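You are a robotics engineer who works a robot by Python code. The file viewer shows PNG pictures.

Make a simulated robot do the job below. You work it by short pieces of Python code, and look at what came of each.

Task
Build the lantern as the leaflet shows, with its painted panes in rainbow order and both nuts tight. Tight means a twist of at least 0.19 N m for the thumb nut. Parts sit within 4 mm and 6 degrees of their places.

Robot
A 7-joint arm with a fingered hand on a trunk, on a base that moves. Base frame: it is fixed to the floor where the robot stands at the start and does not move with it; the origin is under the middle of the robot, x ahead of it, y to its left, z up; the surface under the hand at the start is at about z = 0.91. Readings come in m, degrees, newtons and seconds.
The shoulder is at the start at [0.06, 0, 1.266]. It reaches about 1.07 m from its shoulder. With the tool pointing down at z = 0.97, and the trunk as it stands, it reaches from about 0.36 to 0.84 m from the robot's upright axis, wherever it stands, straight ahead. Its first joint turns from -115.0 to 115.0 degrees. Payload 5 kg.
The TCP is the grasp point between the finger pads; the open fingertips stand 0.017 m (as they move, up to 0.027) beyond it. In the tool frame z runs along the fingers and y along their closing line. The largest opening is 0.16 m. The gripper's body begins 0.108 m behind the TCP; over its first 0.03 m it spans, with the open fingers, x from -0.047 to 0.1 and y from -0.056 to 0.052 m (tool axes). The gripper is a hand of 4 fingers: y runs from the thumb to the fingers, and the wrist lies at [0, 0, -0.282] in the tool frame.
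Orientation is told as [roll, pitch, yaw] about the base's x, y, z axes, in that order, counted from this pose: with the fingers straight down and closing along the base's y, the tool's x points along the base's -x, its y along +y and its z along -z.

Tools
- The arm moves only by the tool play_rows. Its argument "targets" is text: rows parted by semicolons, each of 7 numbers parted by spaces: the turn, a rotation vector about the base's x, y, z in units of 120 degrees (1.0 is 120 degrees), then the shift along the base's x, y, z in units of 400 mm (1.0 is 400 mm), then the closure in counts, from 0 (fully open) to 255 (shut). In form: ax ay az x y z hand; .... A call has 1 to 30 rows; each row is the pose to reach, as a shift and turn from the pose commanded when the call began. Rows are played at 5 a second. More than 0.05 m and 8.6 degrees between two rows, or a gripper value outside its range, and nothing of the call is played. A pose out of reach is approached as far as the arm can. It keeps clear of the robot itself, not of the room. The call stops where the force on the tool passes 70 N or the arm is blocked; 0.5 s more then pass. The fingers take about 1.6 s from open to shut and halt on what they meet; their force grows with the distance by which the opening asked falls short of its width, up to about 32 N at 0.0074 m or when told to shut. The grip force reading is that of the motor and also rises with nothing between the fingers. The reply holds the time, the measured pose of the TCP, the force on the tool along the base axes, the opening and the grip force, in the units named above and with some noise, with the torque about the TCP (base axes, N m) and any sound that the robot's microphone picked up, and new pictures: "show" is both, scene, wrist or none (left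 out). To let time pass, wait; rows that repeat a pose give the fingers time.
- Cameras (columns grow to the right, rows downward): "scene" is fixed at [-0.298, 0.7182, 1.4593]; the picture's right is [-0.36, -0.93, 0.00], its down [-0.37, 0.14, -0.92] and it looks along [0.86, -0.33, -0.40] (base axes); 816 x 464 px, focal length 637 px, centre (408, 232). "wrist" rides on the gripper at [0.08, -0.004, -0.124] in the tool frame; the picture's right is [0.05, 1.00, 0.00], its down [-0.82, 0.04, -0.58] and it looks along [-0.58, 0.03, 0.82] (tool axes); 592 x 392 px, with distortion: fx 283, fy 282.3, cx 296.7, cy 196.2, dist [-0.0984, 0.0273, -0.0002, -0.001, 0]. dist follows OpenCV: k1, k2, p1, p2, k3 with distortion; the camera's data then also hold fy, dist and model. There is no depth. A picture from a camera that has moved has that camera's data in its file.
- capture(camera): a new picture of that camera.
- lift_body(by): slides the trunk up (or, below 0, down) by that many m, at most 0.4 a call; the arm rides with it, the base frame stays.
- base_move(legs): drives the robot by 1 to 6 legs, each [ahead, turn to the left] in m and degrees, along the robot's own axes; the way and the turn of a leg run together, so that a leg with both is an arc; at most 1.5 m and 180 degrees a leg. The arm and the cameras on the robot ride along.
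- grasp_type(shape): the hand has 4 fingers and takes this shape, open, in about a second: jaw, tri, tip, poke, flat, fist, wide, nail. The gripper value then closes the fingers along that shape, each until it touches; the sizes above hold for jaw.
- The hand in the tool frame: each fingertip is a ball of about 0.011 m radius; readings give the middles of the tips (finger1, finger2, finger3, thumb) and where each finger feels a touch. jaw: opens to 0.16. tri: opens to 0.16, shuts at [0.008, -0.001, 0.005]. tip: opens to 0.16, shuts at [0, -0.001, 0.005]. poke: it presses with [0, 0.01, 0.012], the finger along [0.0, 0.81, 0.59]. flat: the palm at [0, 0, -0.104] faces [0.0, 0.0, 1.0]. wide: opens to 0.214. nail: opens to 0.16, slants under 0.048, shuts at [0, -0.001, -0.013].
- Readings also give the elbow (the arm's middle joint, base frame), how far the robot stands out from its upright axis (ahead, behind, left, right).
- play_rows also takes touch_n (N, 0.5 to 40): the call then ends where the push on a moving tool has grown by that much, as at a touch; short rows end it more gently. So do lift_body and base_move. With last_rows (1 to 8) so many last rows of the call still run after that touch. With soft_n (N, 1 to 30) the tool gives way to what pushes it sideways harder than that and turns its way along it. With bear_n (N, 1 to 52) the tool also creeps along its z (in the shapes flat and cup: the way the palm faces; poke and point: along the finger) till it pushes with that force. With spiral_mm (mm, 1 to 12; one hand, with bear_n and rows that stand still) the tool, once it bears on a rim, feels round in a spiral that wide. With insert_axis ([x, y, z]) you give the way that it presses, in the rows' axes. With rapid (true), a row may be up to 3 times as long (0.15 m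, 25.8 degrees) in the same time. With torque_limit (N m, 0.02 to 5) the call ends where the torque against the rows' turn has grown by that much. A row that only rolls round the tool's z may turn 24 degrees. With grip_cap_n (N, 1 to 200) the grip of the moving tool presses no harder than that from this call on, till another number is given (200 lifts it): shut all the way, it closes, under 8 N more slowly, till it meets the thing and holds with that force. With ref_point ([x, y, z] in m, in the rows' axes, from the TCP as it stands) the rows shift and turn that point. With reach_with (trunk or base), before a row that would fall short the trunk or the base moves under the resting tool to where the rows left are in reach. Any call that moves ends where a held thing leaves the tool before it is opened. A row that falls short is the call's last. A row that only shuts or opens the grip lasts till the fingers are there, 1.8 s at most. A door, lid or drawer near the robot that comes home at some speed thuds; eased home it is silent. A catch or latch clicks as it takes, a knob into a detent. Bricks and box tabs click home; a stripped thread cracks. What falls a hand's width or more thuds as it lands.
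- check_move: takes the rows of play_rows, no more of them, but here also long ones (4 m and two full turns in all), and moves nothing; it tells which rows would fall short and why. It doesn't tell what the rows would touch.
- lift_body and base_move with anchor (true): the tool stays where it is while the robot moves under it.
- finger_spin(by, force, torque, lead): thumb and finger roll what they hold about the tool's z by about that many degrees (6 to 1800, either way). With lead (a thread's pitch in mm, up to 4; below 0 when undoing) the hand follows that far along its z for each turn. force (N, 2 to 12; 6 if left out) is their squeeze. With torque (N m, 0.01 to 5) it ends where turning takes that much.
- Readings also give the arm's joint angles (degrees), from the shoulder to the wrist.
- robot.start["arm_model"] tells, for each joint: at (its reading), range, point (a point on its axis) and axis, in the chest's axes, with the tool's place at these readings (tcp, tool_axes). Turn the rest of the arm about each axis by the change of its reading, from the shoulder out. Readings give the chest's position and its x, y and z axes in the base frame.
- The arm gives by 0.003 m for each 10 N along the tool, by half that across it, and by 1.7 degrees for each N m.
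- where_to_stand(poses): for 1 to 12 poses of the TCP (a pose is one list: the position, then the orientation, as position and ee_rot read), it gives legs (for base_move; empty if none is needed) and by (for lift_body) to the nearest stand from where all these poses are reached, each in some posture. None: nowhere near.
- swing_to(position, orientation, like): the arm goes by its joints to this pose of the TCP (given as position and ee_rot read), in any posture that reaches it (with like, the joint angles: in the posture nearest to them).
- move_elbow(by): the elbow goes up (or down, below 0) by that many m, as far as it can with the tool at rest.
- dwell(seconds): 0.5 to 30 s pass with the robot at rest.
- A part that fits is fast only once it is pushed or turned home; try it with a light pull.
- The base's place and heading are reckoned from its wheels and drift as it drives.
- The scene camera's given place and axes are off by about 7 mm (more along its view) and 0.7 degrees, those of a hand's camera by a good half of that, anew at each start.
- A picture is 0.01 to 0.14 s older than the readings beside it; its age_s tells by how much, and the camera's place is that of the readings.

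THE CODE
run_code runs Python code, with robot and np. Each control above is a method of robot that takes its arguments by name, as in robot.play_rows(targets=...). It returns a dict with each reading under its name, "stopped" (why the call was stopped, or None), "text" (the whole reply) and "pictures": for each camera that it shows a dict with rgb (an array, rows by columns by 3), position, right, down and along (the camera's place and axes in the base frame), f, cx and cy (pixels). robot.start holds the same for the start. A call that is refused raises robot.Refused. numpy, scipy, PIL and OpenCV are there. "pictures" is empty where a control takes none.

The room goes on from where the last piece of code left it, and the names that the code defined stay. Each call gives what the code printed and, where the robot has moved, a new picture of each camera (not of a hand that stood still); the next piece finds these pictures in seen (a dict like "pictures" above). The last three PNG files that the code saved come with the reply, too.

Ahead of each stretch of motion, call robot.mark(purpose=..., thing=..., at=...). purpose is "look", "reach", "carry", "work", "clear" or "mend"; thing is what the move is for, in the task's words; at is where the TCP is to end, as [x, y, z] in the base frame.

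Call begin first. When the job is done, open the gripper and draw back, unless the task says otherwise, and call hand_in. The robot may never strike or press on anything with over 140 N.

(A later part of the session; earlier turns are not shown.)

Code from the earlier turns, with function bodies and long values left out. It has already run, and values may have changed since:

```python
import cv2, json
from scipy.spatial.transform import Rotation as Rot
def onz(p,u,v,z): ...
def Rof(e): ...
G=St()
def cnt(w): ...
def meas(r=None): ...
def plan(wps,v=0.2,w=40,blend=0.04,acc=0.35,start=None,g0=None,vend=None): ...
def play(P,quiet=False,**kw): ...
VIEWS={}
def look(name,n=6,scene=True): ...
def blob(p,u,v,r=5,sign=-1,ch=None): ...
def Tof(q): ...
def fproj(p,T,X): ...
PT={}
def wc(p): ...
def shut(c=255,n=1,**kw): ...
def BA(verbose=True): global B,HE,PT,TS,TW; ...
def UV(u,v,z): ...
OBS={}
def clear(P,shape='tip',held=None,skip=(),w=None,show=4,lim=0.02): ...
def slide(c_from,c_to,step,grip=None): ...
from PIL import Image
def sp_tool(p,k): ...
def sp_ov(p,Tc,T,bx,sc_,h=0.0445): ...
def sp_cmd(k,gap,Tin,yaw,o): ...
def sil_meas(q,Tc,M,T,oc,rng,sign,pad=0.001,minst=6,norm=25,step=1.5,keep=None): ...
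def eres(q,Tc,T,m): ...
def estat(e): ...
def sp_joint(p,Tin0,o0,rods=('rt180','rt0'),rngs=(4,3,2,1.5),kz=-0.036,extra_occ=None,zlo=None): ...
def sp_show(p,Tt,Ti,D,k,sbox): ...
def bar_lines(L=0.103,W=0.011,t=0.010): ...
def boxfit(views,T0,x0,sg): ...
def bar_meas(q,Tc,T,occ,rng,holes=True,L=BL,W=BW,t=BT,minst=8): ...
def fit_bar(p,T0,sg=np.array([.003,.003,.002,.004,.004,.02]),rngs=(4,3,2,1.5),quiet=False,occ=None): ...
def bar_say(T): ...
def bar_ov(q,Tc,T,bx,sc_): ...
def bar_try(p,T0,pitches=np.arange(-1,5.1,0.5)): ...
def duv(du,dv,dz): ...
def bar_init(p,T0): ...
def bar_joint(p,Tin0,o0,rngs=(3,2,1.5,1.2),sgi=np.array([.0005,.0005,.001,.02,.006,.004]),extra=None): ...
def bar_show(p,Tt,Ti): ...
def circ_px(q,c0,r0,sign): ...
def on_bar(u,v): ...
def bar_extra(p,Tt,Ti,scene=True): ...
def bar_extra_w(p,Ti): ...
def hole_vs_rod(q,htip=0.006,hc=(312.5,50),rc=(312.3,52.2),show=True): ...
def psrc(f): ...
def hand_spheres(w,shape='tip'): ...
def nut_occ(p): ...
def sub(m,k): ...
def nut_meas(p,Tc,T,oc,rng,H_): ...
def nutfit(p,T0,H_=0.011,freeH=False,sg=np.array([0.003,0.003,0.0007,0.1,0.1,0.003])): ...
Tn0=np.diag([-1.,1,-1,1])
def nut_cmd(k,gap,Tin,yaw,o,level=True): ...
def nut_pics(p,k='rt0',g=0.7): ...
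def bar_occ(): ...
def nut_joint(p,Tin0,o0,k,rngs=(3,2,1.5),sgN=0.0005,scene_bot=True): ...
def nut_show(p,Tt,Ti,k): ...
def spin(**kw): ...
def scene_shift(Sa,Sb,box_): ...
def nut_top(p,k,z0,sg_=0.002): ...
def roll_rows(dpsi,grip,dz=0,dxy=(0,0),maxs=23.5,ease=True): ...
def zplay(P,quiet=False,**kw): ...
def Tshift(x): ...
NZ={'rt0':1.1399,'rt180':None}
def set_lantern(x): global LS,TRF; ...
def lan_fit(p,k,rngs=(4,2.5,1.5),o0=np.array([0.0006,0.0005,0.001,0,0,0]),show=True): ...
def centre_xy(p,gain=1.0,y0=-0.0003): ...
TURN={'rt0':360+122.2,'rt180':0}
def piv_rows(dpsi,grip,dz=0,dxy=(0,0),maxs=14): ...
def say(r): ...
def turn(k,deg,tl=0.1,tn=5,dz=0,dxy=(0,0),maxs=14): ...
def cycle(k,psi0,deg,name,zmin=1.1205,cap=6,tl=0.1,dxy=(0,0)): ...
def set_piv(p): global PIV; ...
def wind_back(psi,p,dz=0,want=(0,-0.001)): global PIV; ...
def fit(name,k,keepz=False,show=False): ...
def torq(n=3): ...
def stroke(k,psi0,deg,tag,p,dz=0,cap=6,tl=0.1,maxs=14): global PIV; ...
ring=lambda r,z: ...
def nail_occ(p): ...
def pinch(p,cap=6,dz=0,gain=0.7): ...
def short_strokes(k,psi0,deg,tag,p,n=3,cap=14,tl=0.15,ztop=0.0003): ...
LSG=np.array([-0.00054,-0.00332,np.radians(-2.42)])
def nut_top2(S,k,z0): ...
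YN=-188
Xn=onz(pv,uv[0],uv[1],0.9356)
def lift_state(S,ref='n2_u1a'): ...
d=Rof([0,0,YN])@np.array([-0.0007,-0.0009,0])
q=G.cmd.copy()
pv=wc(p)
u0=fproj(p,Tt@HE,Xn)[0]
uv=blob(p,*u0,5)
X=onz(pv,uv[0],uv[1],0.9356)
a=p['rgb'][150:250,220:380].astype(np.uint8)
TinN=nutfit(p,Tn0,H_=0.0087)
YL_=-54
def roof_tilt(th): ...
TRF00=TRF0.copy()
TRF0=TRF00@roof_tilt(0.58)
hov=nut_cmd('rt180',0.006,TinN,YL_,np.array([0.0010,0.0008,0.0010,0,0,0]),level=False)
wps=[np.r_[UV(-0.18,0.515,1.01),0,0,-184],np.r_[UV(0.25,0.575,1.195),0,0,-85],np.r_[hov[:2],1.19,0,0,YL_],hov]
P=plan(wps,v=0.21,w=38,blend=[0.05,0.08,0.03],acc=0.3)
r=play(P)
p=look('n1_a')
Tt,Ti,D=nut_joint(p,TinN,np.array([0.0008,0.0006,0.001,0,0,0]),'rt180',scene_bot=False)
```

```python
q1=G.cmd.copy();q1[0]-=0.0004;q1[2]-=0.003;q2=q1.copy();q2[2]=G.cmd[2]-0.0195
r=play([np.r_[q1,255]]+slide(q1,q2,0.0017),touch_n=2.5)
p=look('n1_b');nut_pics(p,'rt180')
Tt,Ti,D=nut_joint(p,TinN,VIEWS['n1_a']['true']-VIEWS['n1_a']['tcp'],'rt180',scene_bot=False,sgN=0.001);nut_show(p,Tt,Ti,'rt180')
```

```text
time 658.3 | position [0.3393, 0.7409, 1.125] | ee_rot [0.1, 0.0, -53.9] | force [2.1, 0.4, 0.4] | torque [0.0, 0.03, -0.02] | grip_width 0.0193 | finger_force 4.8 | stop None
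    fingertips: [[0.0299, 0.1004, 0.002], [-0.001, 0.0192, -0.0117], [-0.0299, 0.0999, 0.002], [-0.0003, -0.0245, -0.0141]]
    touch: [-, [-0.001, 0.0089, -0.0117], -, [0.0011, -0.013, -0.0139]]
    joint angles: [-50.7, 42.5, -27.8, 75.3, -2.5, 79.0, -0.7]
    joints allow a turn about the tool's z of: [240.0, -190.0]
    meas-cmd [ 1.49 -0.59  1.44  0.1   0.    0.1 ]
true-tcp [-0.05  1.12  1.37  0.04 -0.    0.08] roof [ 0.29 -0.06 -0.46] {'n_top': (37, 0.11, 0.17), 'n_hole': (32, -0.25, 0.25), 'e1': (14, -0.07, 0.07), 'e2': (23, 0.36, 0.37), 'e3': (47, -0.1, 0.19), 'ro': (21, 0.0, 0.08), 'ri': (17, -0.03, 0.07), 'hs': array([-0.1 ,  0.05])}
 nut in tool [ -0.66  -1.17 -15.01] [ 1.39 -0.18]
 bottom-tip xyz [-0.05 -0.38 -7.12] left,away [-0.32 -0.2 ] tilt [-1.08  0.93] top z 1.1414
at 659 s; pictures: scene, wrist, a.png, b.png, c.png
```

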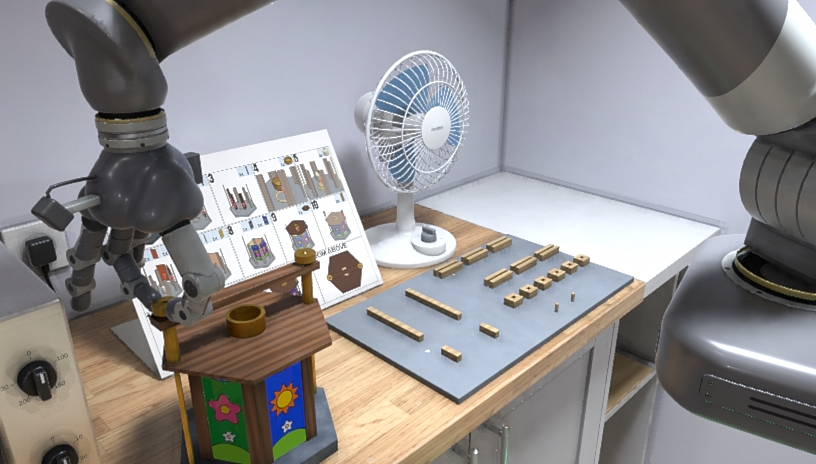

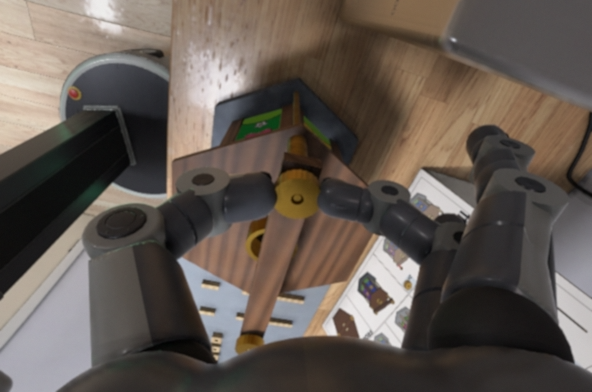

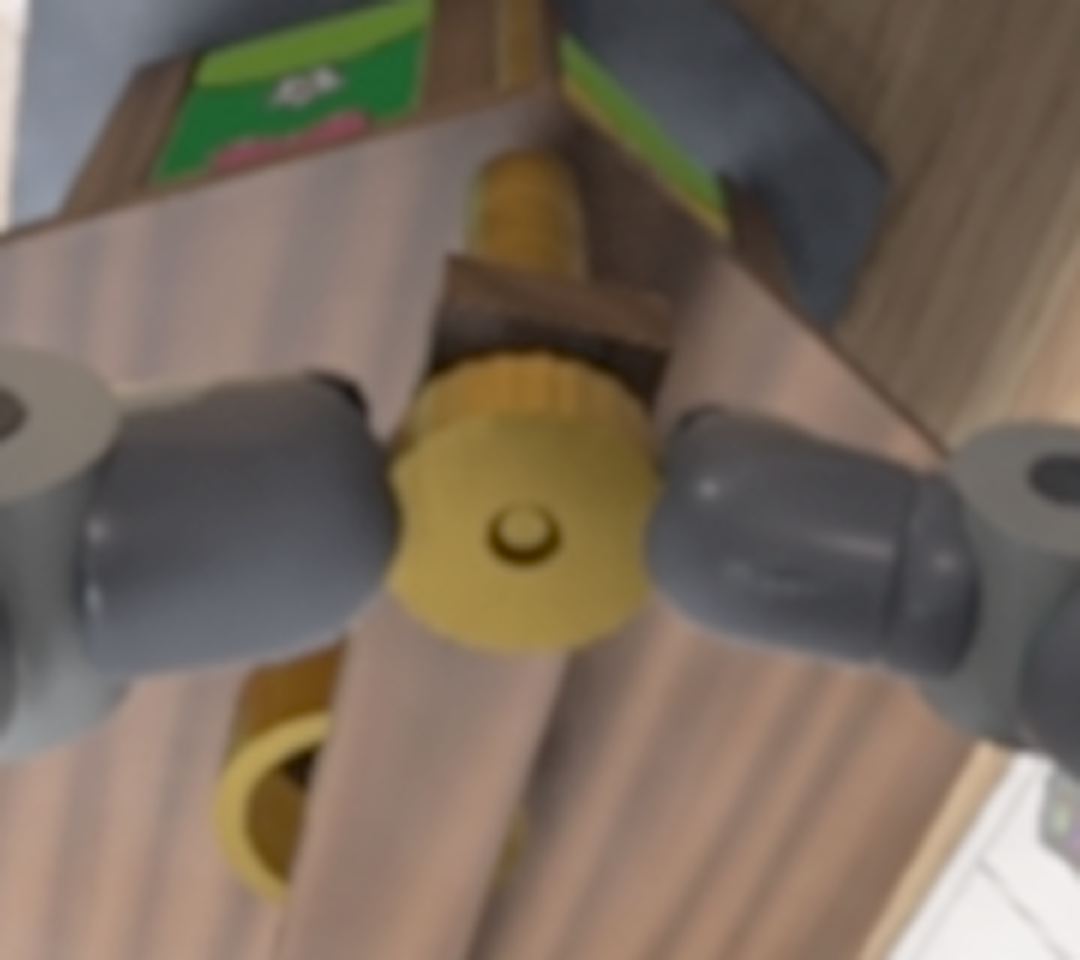

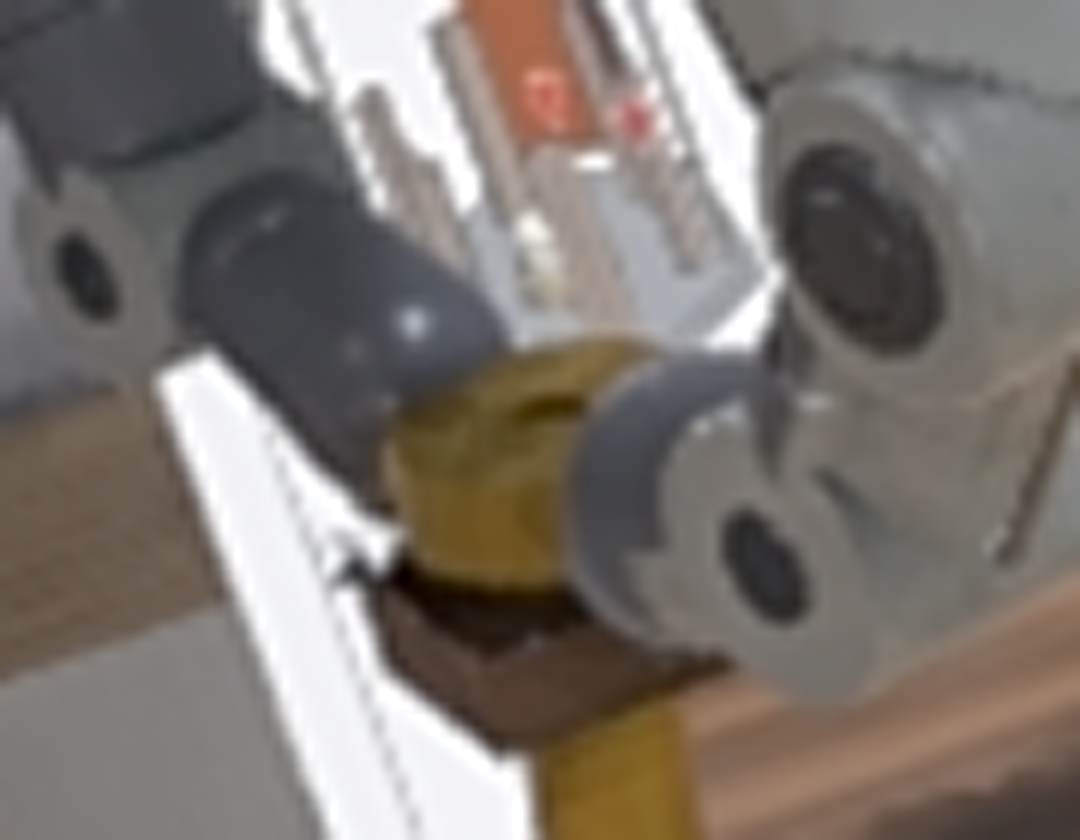

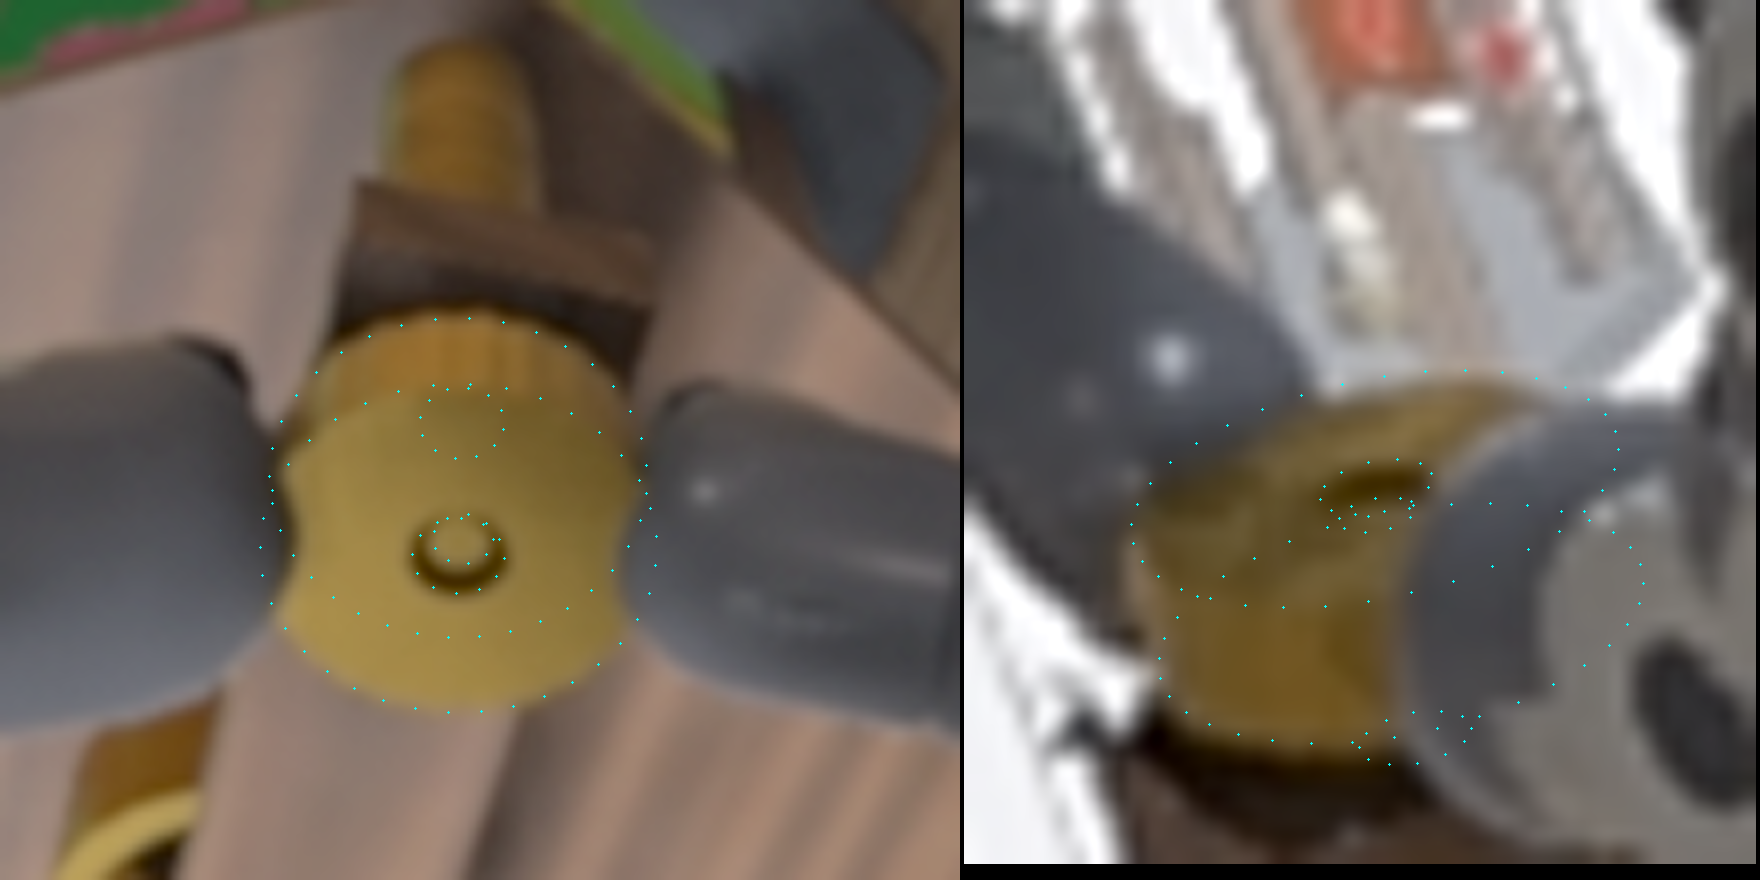

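```python
robot.mark(purpose='work',thing='thumb nut',at=[float(PT['rt180'][0]),float(PT['rt180'][1]),1.123])
G.cmd[3:5]=0;PIV=np.array([-0.0004,-0.0011,0]);NZ['rt180']=1.1409;TURN['rt180']=0
r=zplay([np.r_[G.cmd[:3]+[0.0003,0,-0.0008],G.cmd[3:],255]],quiet=True);say(r)
r=turn('rt180',64,tl=0.1,tn=5,dz=-0.0002,maxs=12);print(r['fingertips'],r.get('touch'),r['elbow'])
def fit2(name,k,scene=True):
    """nut in the tool from the wrist picture; the lantern's place is held fixed unless the base has moved"""
    p=look(name);z_=NZ[k];lan_fit(p,k,show=False);zf=NZ[k];NZ[k]=z_;p['zf']=zf;set_lantern(LSG);return p
p=fit2('n1_s0c','rt180');nut_pics(p,'rt180');lift_state(p['S'])
```

```text
t 658.9 pos [0.3394, 0.7409, 1.1245] rot [0.1, 0.0, -53.9] F [1.4, -0.5, 1.1] Mz [0.0, 0.03, 0.02] w 0.0194 gf 5.4 q [-50.6, 42.6, -27.8, 75.3, -2.4, 79.0, -0.7]  
  t 660.9 pos [0.3412, 0.7404, 1.1253] rot [0.3, -0.2, -118.0] F [0.9, -2.6, 2.9] Mz [0.07, -0.01, 0.01] w 0.0197 gf 5.0 q [-59.5, 47.3, -44.1, 75.2, 8.4, 83.6, 54.4]  
  turned 64, total 64
[[0.0299, 0.1004, 0.002], [-0.001, 0.0192, -0.0117], [-0.0299, 0.0999, 0.002], [-0.0003, -0.0245, -0.0141]] [None, [-0.0011, 0.0103, -0.0119], None, [0.0009, -0.0146, -0.0131]] [0.1118, 0.4342, 1.5059]
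lantern shift mm/deg [-0.18 -3.38] -2.51 nut top z 1.1406 nut in tool [ -0.71  -0.98 -16.69] true-tcp [-0.57  0.7  -1.37  0.    0.07  0.02]
[('roofL', [-0.26, -1.62]), ('chim', [-0.26, -0.93]), ('roofR', [-0.37, -0.01]), ('flower', [-0.02, 0.0]), ('sun', [-0.02, 0.01]), ('baseR', [-0.02, -0.23])]
at 661 s; pictures: scene, wrist, a.png, b.png
```

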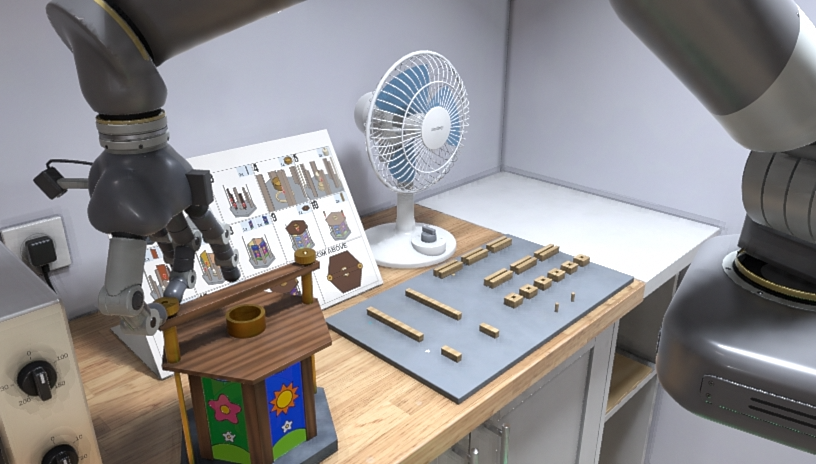

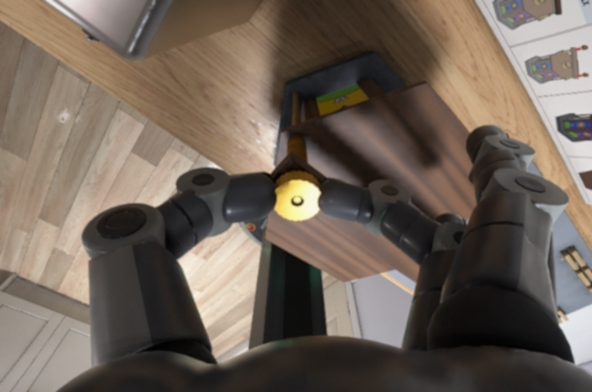

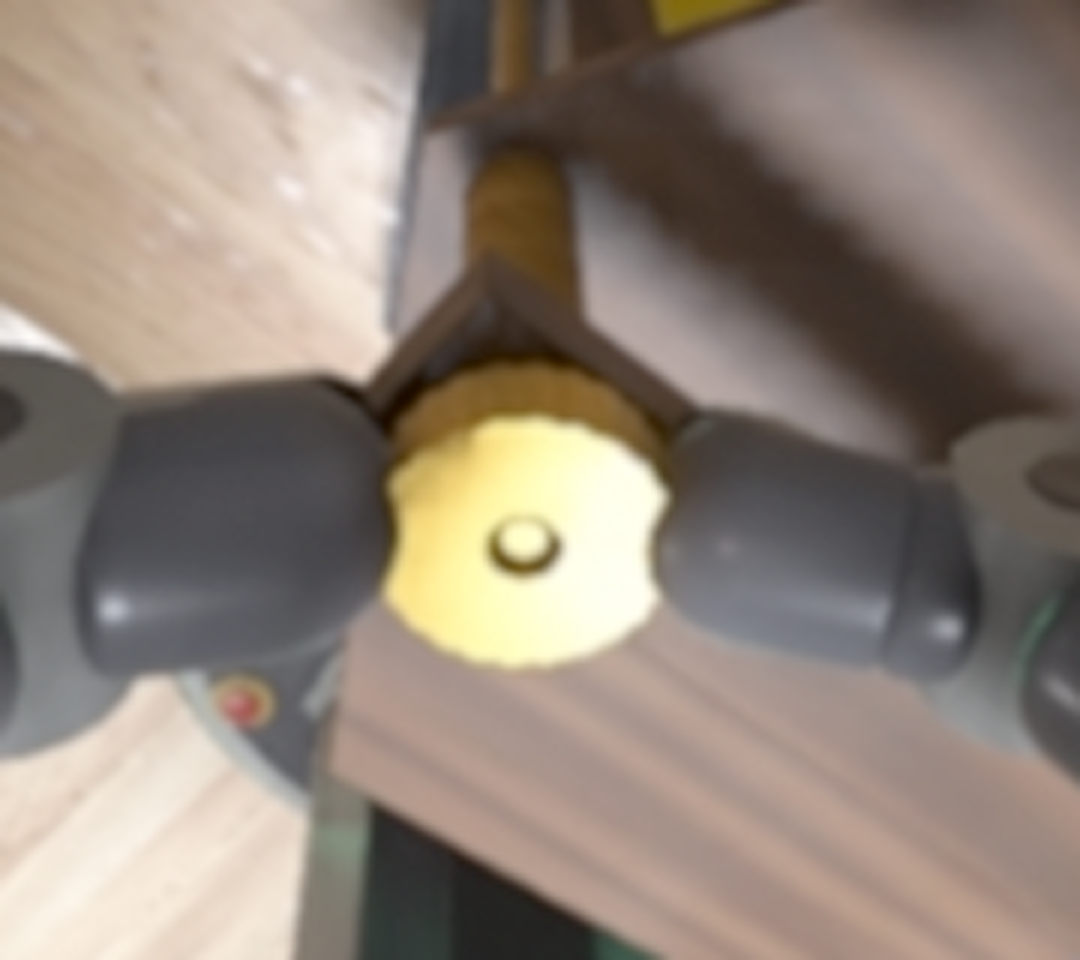

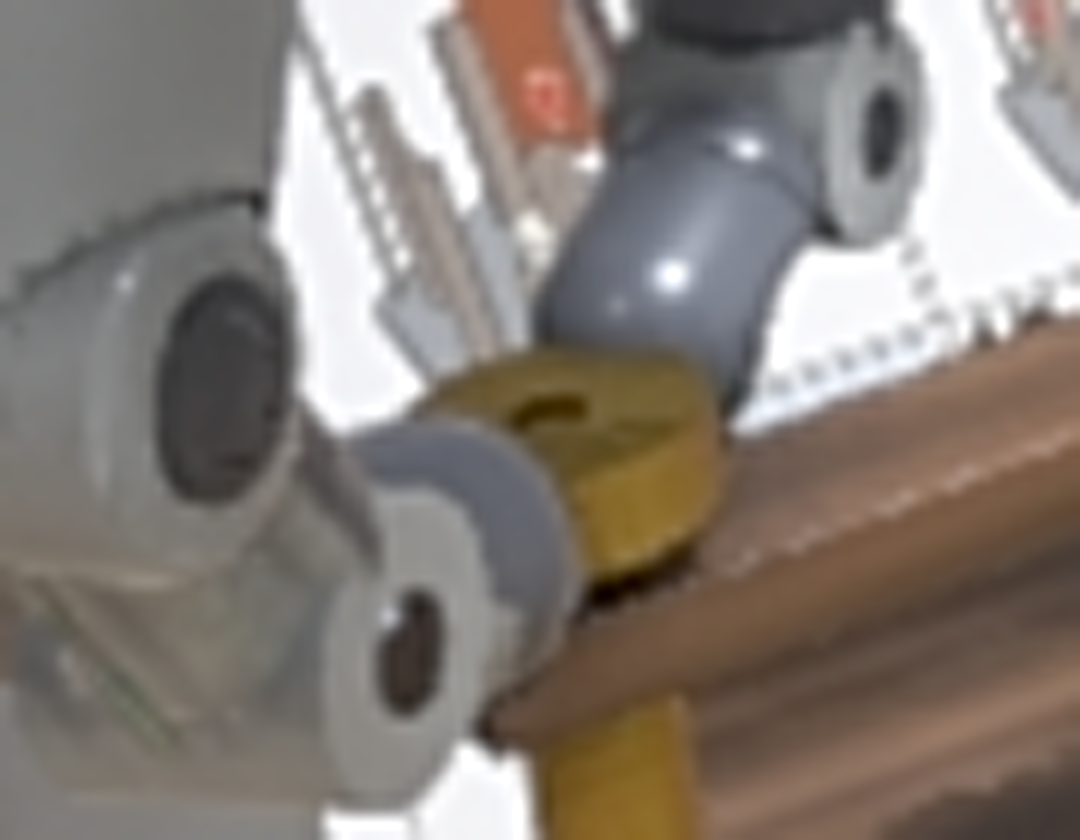

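```python
OPN=cnt(0.033);CL=cnt(0.017)
def wind_back(psi,p,dz=0,want=(0,-0.001),maxs=14):
    global PIV
    set_piv(p);d=Rof([0,0,psi])@np.r_[PIV[:2]-np.array(want),0]
    if np.linalg.norm(d)<0.0007: d=d*0
    P=piv_rows(psi-G.cmd[5],OPN,dz,0.7*d[:2],maxs=maxs)
    r=zplay([np.r_[G.cmd,OPN]],quiet=True);t0=r['time']
    r=zplay(P,quiet=True,touch_n=3.5);print('  opened at',t0,end='');say(r);return r
r=wind_back(-51,p,dz=0.0012)
p=fit2('n1_s1a','rt180')
r=zplay([np.r_[G.cmd,CL]],quiet=True,grip_cap_n=6);say(r);print(r['fingertips'],r.get('touch'))
p=fit2('n1_s1b','rt180');nut_pics(p,'rt180')
```

```text
opened at 662.5  t 664.1 pos [0.3387, 0.742, 1.124] rot [0.4, -0.4, -50.9] F [-0.1, -0.8, 0.1] Mz [-0.02, 0.0, 0.02] w 0.0331 gf 0.1 q [-50.9, 42.5, -27.7, 75.6, -2.7, 78.4, -3.2]  
lantern shift mm/deg [-0.18 -3.12] -2.5 nut top z 1.1405 nut in tool [ -1.4   -0.46 -15.91] true-tcp [ 0.24  0.62  0.58 -0.1   0.1  -0.04]
  t 665.2 pos [0.339, 0.7423, 1.1236] rot [0.4, -0.4, -50.9] F [-0.1, -0.4, -1.0] Mz [-0.03, 0.03, 0.0] w 0.0226 gf 5.4 q [-50.8, 42.5, -27.7, 75.6, -2.6, 78.5, -3.3]  
[[0.0296, 0.1175, -0.0084], [-0.0004, 0.0202, -0.0119], [-0.0292, 0.1152, -0.0071], [0.0004, -0.0244, -0.0137]] [None, [-0.0003, 0.0111, -0.0123], None, [-0.0028, -0.0144, -0.0146]]
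lantern shift mm/deg [-0.2  -3.14] -2.49 nut top z 1.1405 nut in tool [ -1.49  -0.95 -16.27] true-tcp [ 0.25  0.67  0.64 -0.09  0.08 -0.04]
at 665 s; pictures: scene, wrist, a.png, b.png
```

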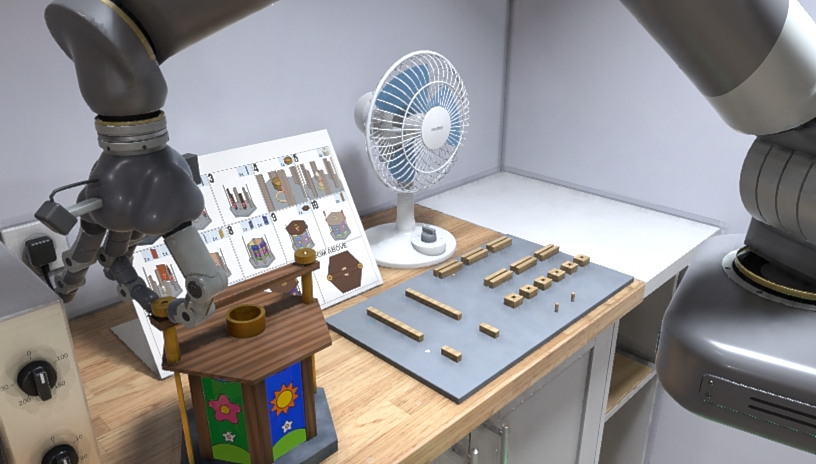

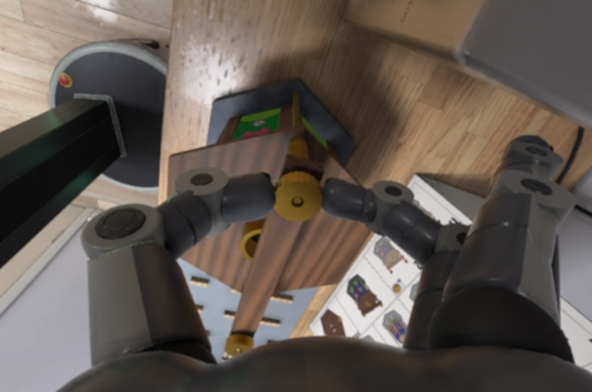

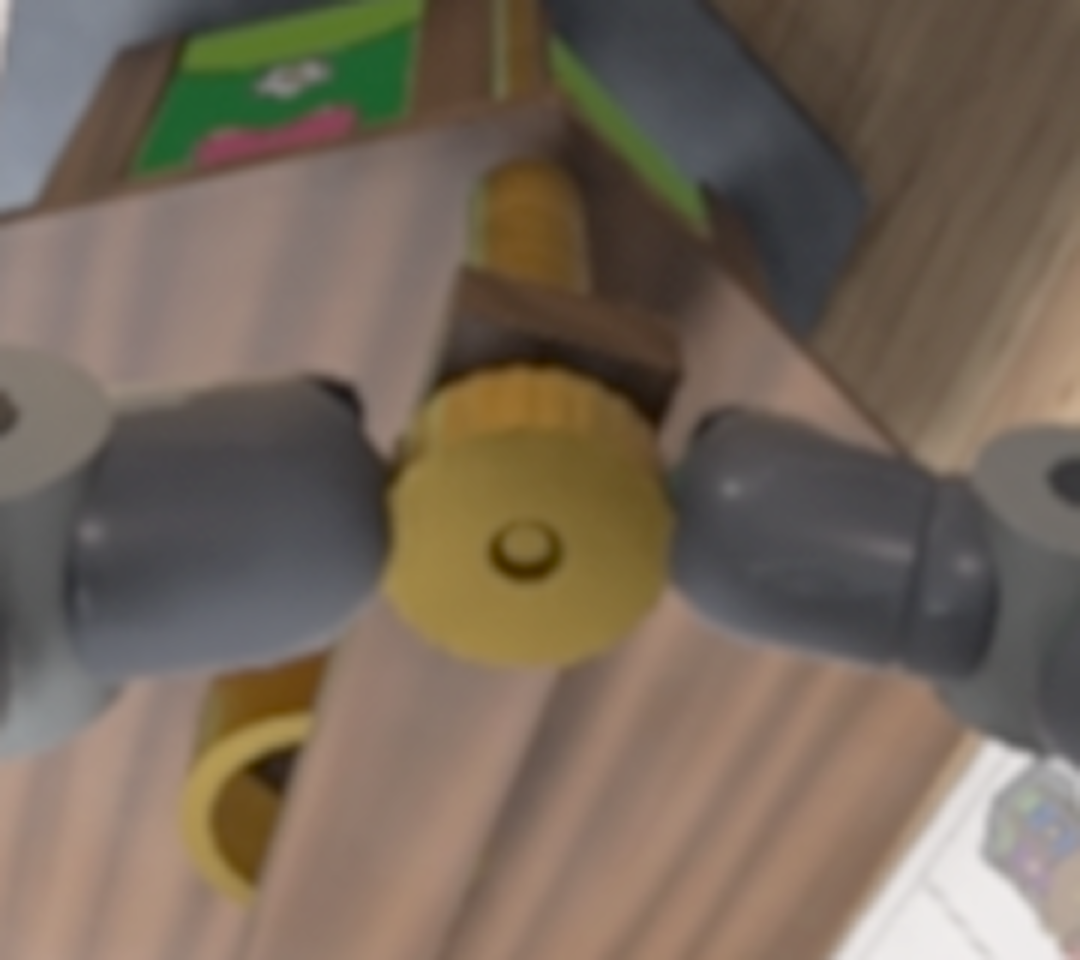

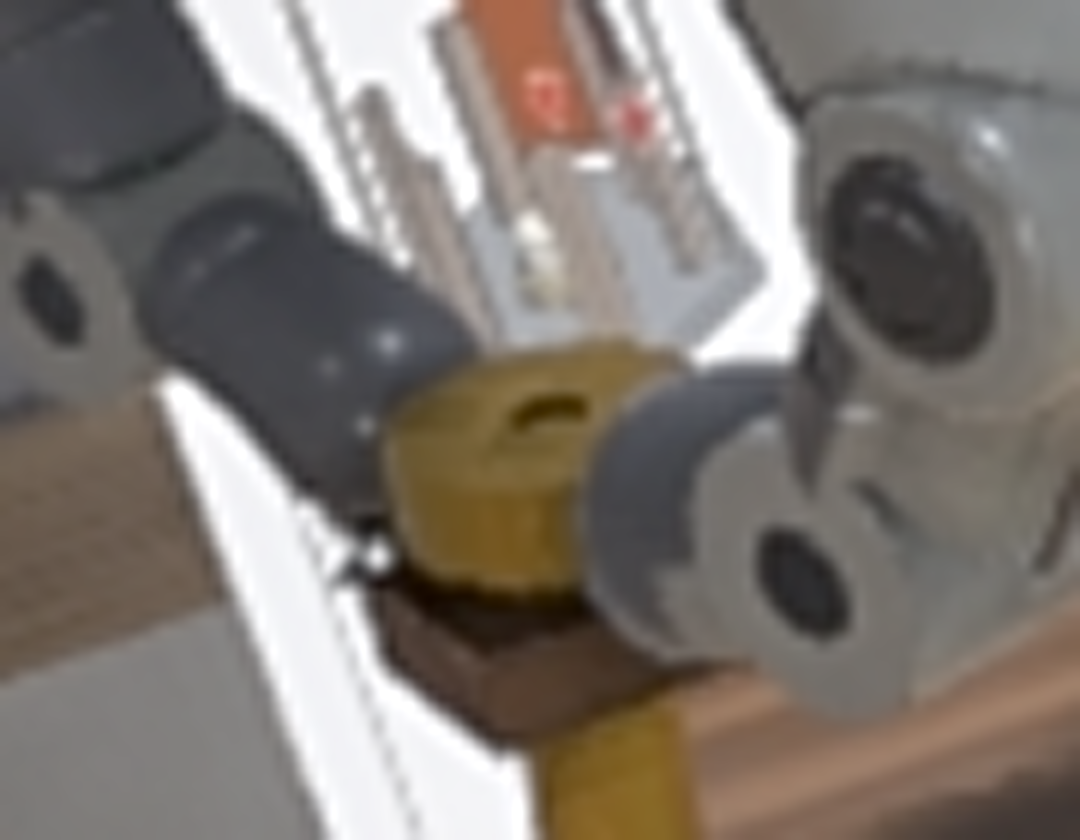

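```python
def turn(k,deg,tl=0.1,tn=5,dz=0,dxy=(0,0),maxs=14):
    y0=meas()[5];r=zplay(piv_rows(-deg,G.grip,dz,dxy,maxs=maxs),quiet=True,touch_n=tn,torque_limit=tl);say(r)
    a=y0-meas()[5];TURN[k]+=a;NZ[k]-=a/360*0.00095;print('  turned %.0f, total %.0f'%(a,TURN[k]),r['fingertips'],r.get('touch'));return r
set_piv(p);r=turn('rt180',68,dz=0.0003)
```

```text
t 667.2 pos [0.339, 0.7411, 1.1237] rot [-0.2, -0.2, -117.6] F [-0.5, 1.4, -0.3] Mz [0.0, 0.08, 0.0] w 0.0196 gf 6.0 q [-59.0, 47.2, -43.4, 75.1, 8.5, 83.4, 54.0] stopped in row 6: the held thing left the tool; the commanded pose is  
  turned 67, total 131 [[0.0298, 0.0951, 0.0042], [-0.0004, 0.0202, -0.0119], [-0.0301, 0.0935, 0.0043], [-0.0002, -0.0265, -0.013]] [None, [-0.0013, 0.0111, -0.0122], None, [-0.0028, -0.0182, -0.0012]]
at 667 s; pictures: scene, wrist
```

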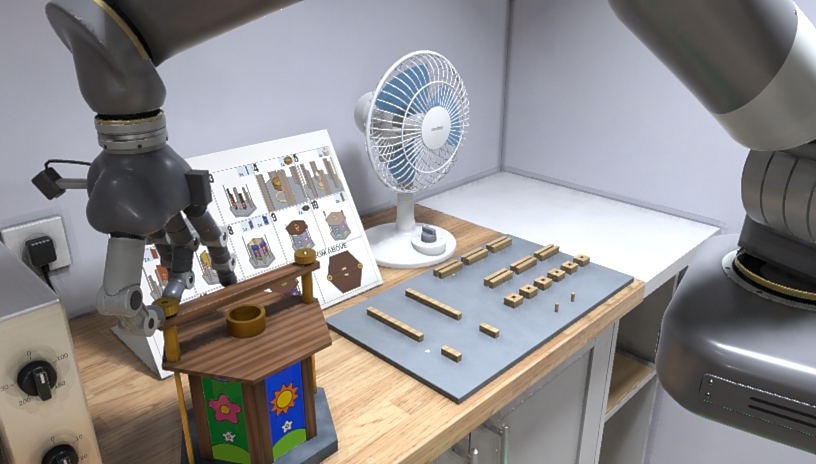

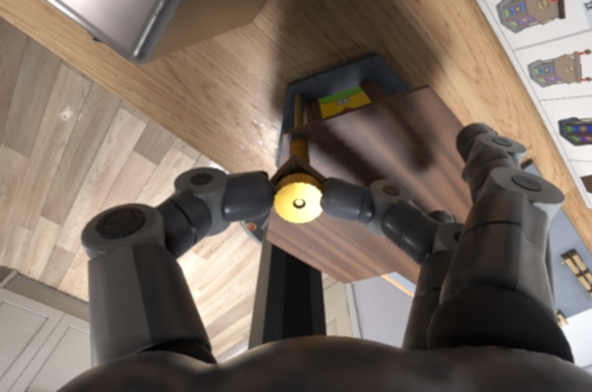

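```python
LIFT=[0.0017]
def lift_px(S): return -scene_shift(VIEWS['n2_u1a']['S'],S,(158,352,190,378))[0][1]
def base_px(S): return np.abs(np.r_[scene_shift(VIEWS['n2_u1a']['S'],S,(205,390,245,445))[0],scene_shift(VIEWS['n2_u1a']['S'],S,(268,380,302,435))[0]]).max()
def fit3(name,k):
    global TRF0
    p=look(name);l=float(lift_px(p['S']));LIFT[0]=0.0017*l/1.55;TRF0=TRF00@roof_tilt(0.58*l/1.55);set_lantern(LSG)
    z_=NZ[k];lan_fit(p,k,show=False);set_lantern(LSG);zs=nut_top2(p['S'],k,z_);NZ[k]=0.5*z_+0.5*zs;p['zs']=zs
    print('   left lift %.2f mm, base %.2f px, nut top (scene) %.2f, true z %.2f'%(LIFT[0]*1e3,base_px(p['S']),zs*1e3,p['true'][2]*1e3));return p
NS=[2]
def left_strokes(n,zoff=0.0003,cap=6,psi0=-51,deg=68,tl=0.1,first=None):
    global PIV
    for i in range(n):
        if first is not None and i==0: pp={'nut':np.array(first[:2]+[0])};dz=first[2]
        else: pp={'nut':PIV.copy()};dz=0
        r=wind_back(psi0,pp,dz=dz,want=(0,-0.001) if (first is not None and i==0) else tuple(PIV[:2]))
        p=fit3('n1_s%da'%NS[0],'rt180');NS[0]+=1
        if r['stopped'] or np.linalg.norm(p['nut'][:2]-[0,-0.001])>0.0035 or base_px(p['S'])>0.5: print('CHECK');return r,p
        e=p['nut'][:2]-[0,-0.001];q=G.cmd.copy();c=e*0
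        if np.linalg.norm(e)>0.001: c=0.6*e;q[:2]+=(Rof([0,0,q[5]])@np.r_[c,0])[:2]
        dz=(1.1233+LIFT[0]+zoff)-p['true'][2]
        if abs(dz)>0.0005: q[2]+=0.7*dz
        moved=np.linalg.norm(q-G.cmd)>0
        r=zplay([np.r_[q,255]]*(3 if moved else 1),quiet=True,grip_cap_n=cap)
        if r['grip_width']>0.0245: r=zplay([np.r_[q,255]],quiet=True)
        print('  moved',((q-r0cmd(q,c,dz,moved))*1e3)[:0],end='') if False else None;say(r)
        if r['grip_width']>0.0245: print('CHECK');return r,p
        PIV=np.r_[p['nut'][:2]-1.3*c,0];PIV[1]=0.7*PIV[1]-0.0003
        r=turn('rt180',deg,tl=tl)
        if r['stopped']: print(r['stopped']);return r,p
    return r,p
r,p=left_strokes(4,first=[-0.0012,-0.0005,0.001]);nut_pics(p,'rt180')
```

```text
opened at 668.7  t 670.4 pos [0.3386, 0.7432, 1.1253] rot [0.2, -0.2, -50.8] F [-0.1, -0.2, -0.6] Mz [0.05, 0.02, -0.02] w 0.0331 gf 0.0 q [-49.6, 42.2, -25.9, 75.3, -3.9, 78.5, -2.8]  
lantern shift mm/deg [-0.59 -3.11] -2.52 nut top z 1.1406 nut in tool [ -1.36  -1.67 -14.6 ] true-tcp [ 0.87  0.18  0.68 -0.02 -0.02  0.03]
   left lift 2.15 mm, base 0.02 px, nut top (scene) 1140.55, true z 1125.98
  t 672.0 pos [0.3399, 0.7403, 1.1246] rot [0.3, -0.2, -51.0] F [-0.1, 0.9, 0.2] Mz [0.01, -0.01, -0.02] w 0.0223 gf 3.5 q [-49.6, 42.0, -25.9, 75.6, -3.9, 78.4, -2.6]  
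  t 673.8 pos [0.34, 0.7383, 1.1249] rot [0.1, -0.3, -118.8] F [-0.4, -1.2, 0.5] Mz [0.01, -0.02, 0.03] w 0.0193 gf 5.9 q [-58.7, 46.5, -42.5, 75.4, 7.3, 83.2, 55.9]  
  turned 68, total 199 [[0.0303, 0.1033, 0.0011], [0.0005, 0.0182, -0.0119], [-0.0295, 0.0948, 0.0039], [0.0006, -0.024, -0.0144]] [None, [0.0004, 0.0105, -0.0123], None, [0.0001, -0.0137, -0.0149]]
  opened at 675.4  t 677.0 pos [0.3387, 0.7405, 1.1254] rot [0.1, -0.4, -50.7] F [0.2, 0.0, 0.7] Mz [0.03, 0.01, -0.02] w 0.0328 gf 0.1 q [-49.5, 42.1, -25.7, 75.3, -4.2, 78.7, -2.8]  
lantern shift mm/deg [-0.57 -3.11] -2.44 nut top z 1.1405 nut in tool [ -0.48  -0.94 -13.82] true-tcp [ 0.67  1.63  1.26 -0.03  0.03 -0.  ]
   left lift 2.15 mm, base 0.02 px, nut top (scene) 1140.41, true z 1126.66
  t 678.7 pos [0.3399, 0.7406, 1.1246] rot [0.1, -0.2, -51.0] F [2.1, 0.6, 0.7] Mz [0.01, -0.02, 0.03] w 0.0208 gf 6.0 q [-49.5, 42.2, -25.8, 75.4, -4.1, 78.6, -2.4]  
  t 680.5 pos [0.3383, 0.7394, 1.1248] rot [0.1, -0.3, -118.8] F [-0.3, -1.1, 1.2] Mz [0.02, -0.03, 0.01] w 0.0209 gf 5.5 q [-59.2, 47.0, -43.7, 75.4, 8.4, 83.5, 55.2]  
  turned 68, total 266 [[0.0301, 0.0951, 0.0045], [-0.0003, 0.0192, -0.0121], [-0.0303, 0.1056, -0.0002], [0.0001, -0.025, -0.014]] [None, [0.0003, 0.0114, -0.0124], None, [-0.0009, -0.0152, -0.0147]]
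  opened at 682.1  t 683.9 pos [0.3395, 0.7399, 1.1246] rot [-0.2, -0.2, -50.8] F [0.5, 0.0, -0.5] Mz [-0.03, 0.0, 0.01] w 0.0322 gf 0.0 q [-49.3, 42.2, -25.6, 75.4, -4.0, 78.7, -2.9]  
lantern shift mm/deg [-0.51 -3.1 ] -2.57 nut top z 1.1402 nut in tool [  0.42  -0.97 -14.74] true-tcp [ 0.64  1.63  0.86  0.01 -0.03  0.03]
   left lift 2.05 mm, base 0.02 px, nut top (scene) 1140.23, true z 1125.46
  t 685.0 pos [0.3397, 0.7404, 1.1244] rot [-0.2, -0.4, -50.9] F [1.6, 0.9, -0.4] Mz [-0.03, 0.03, -0.04] w 0.02 gf 5.8 q [-49.3, 42.3, -25.7, 75.2, -4.0, 78.9, -2.7]  
  t 686.6 pos [0.3394, 0.7384, 1.1247] rot [0.2, -0.4, -119.1] F [1.2, -2.1, 0.6] Mz [0.0, 0.02, 0.02] w 0.0191 gf 5.7 q [-58.7, 46.5, -42.5, 75.5, 7.4, 83.1, 56.2]  
  turned 68, total 335 [[0.0308, 0.0994, 0.0037], [-0.0002, 0.0196, -0.0122], [-0.0291, 0.1019, 0.002], [0.0004, -0.0231, -0.0139]] [None, [0.0001, 0.0099, -0.0122], None, [0.0003, -0.0132, -0.0136]]
  opened at 688.1  t 689.9 pos [0.3381, 0.742, 1.1243] rot [0.0, -0.5, -50.6] F [1.1, 0.2, 1.4] Mz [0.03, -0.03, 0.02] w 0.0334 gf 0.0 q [-49.9, 42.6, -26.6, 75.0, -3.7, 79.2, -3.4]  
lantern shift mm/deg [-0.55 -3.02] -2.4 nut top z 1.1401 nut in tool [ -0.38  -1.72 -14.28] true-tcp [ 1.9   0.57  1.55 -0.04  0.02 -0.  ]
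   left lift 2.07 mm, base 0.02 px, nut top (scene) 1140.05, true z 1125.85
  t 691.1 pos [0.3396, 0.7411, 1.1243] rot [-0.1, -0.4, -50.9] F [-0.3, 0.3, -0.8] Mz [0.0, -0.04, -0.01] w 0.0221 gf 6.1 q [-49.9, 42.6, -26.6, 75.1, -3.6, 79.2, -3.3]  
  t 692.9 pos [0.3384, 0.7386, 1.1243] rot [-0.3, -0.2, -118.8] F [0.1, -0.5, 0.3] Mz [-0.01, 0.0, 0.01] w 0.0195 gf 5.8 q [-59.1, 46.6, -43.3, 75.9, 8.4, 82.9, 55.3]  
  turned 68, total 402 [[0.03, 0.0959, 0.0045], [-0.0001, 0.0191, -0.0124], [-0.0302, 0.1079, -0.0007], [0.0003, -0.0254, -0.0138]] [None, [0.0006, 0.0106, -0.0119], None, [-0.0015, -0.0143, -0.0141]]
at 693 s; pictures: scene, wrist, a.png, b.png
```

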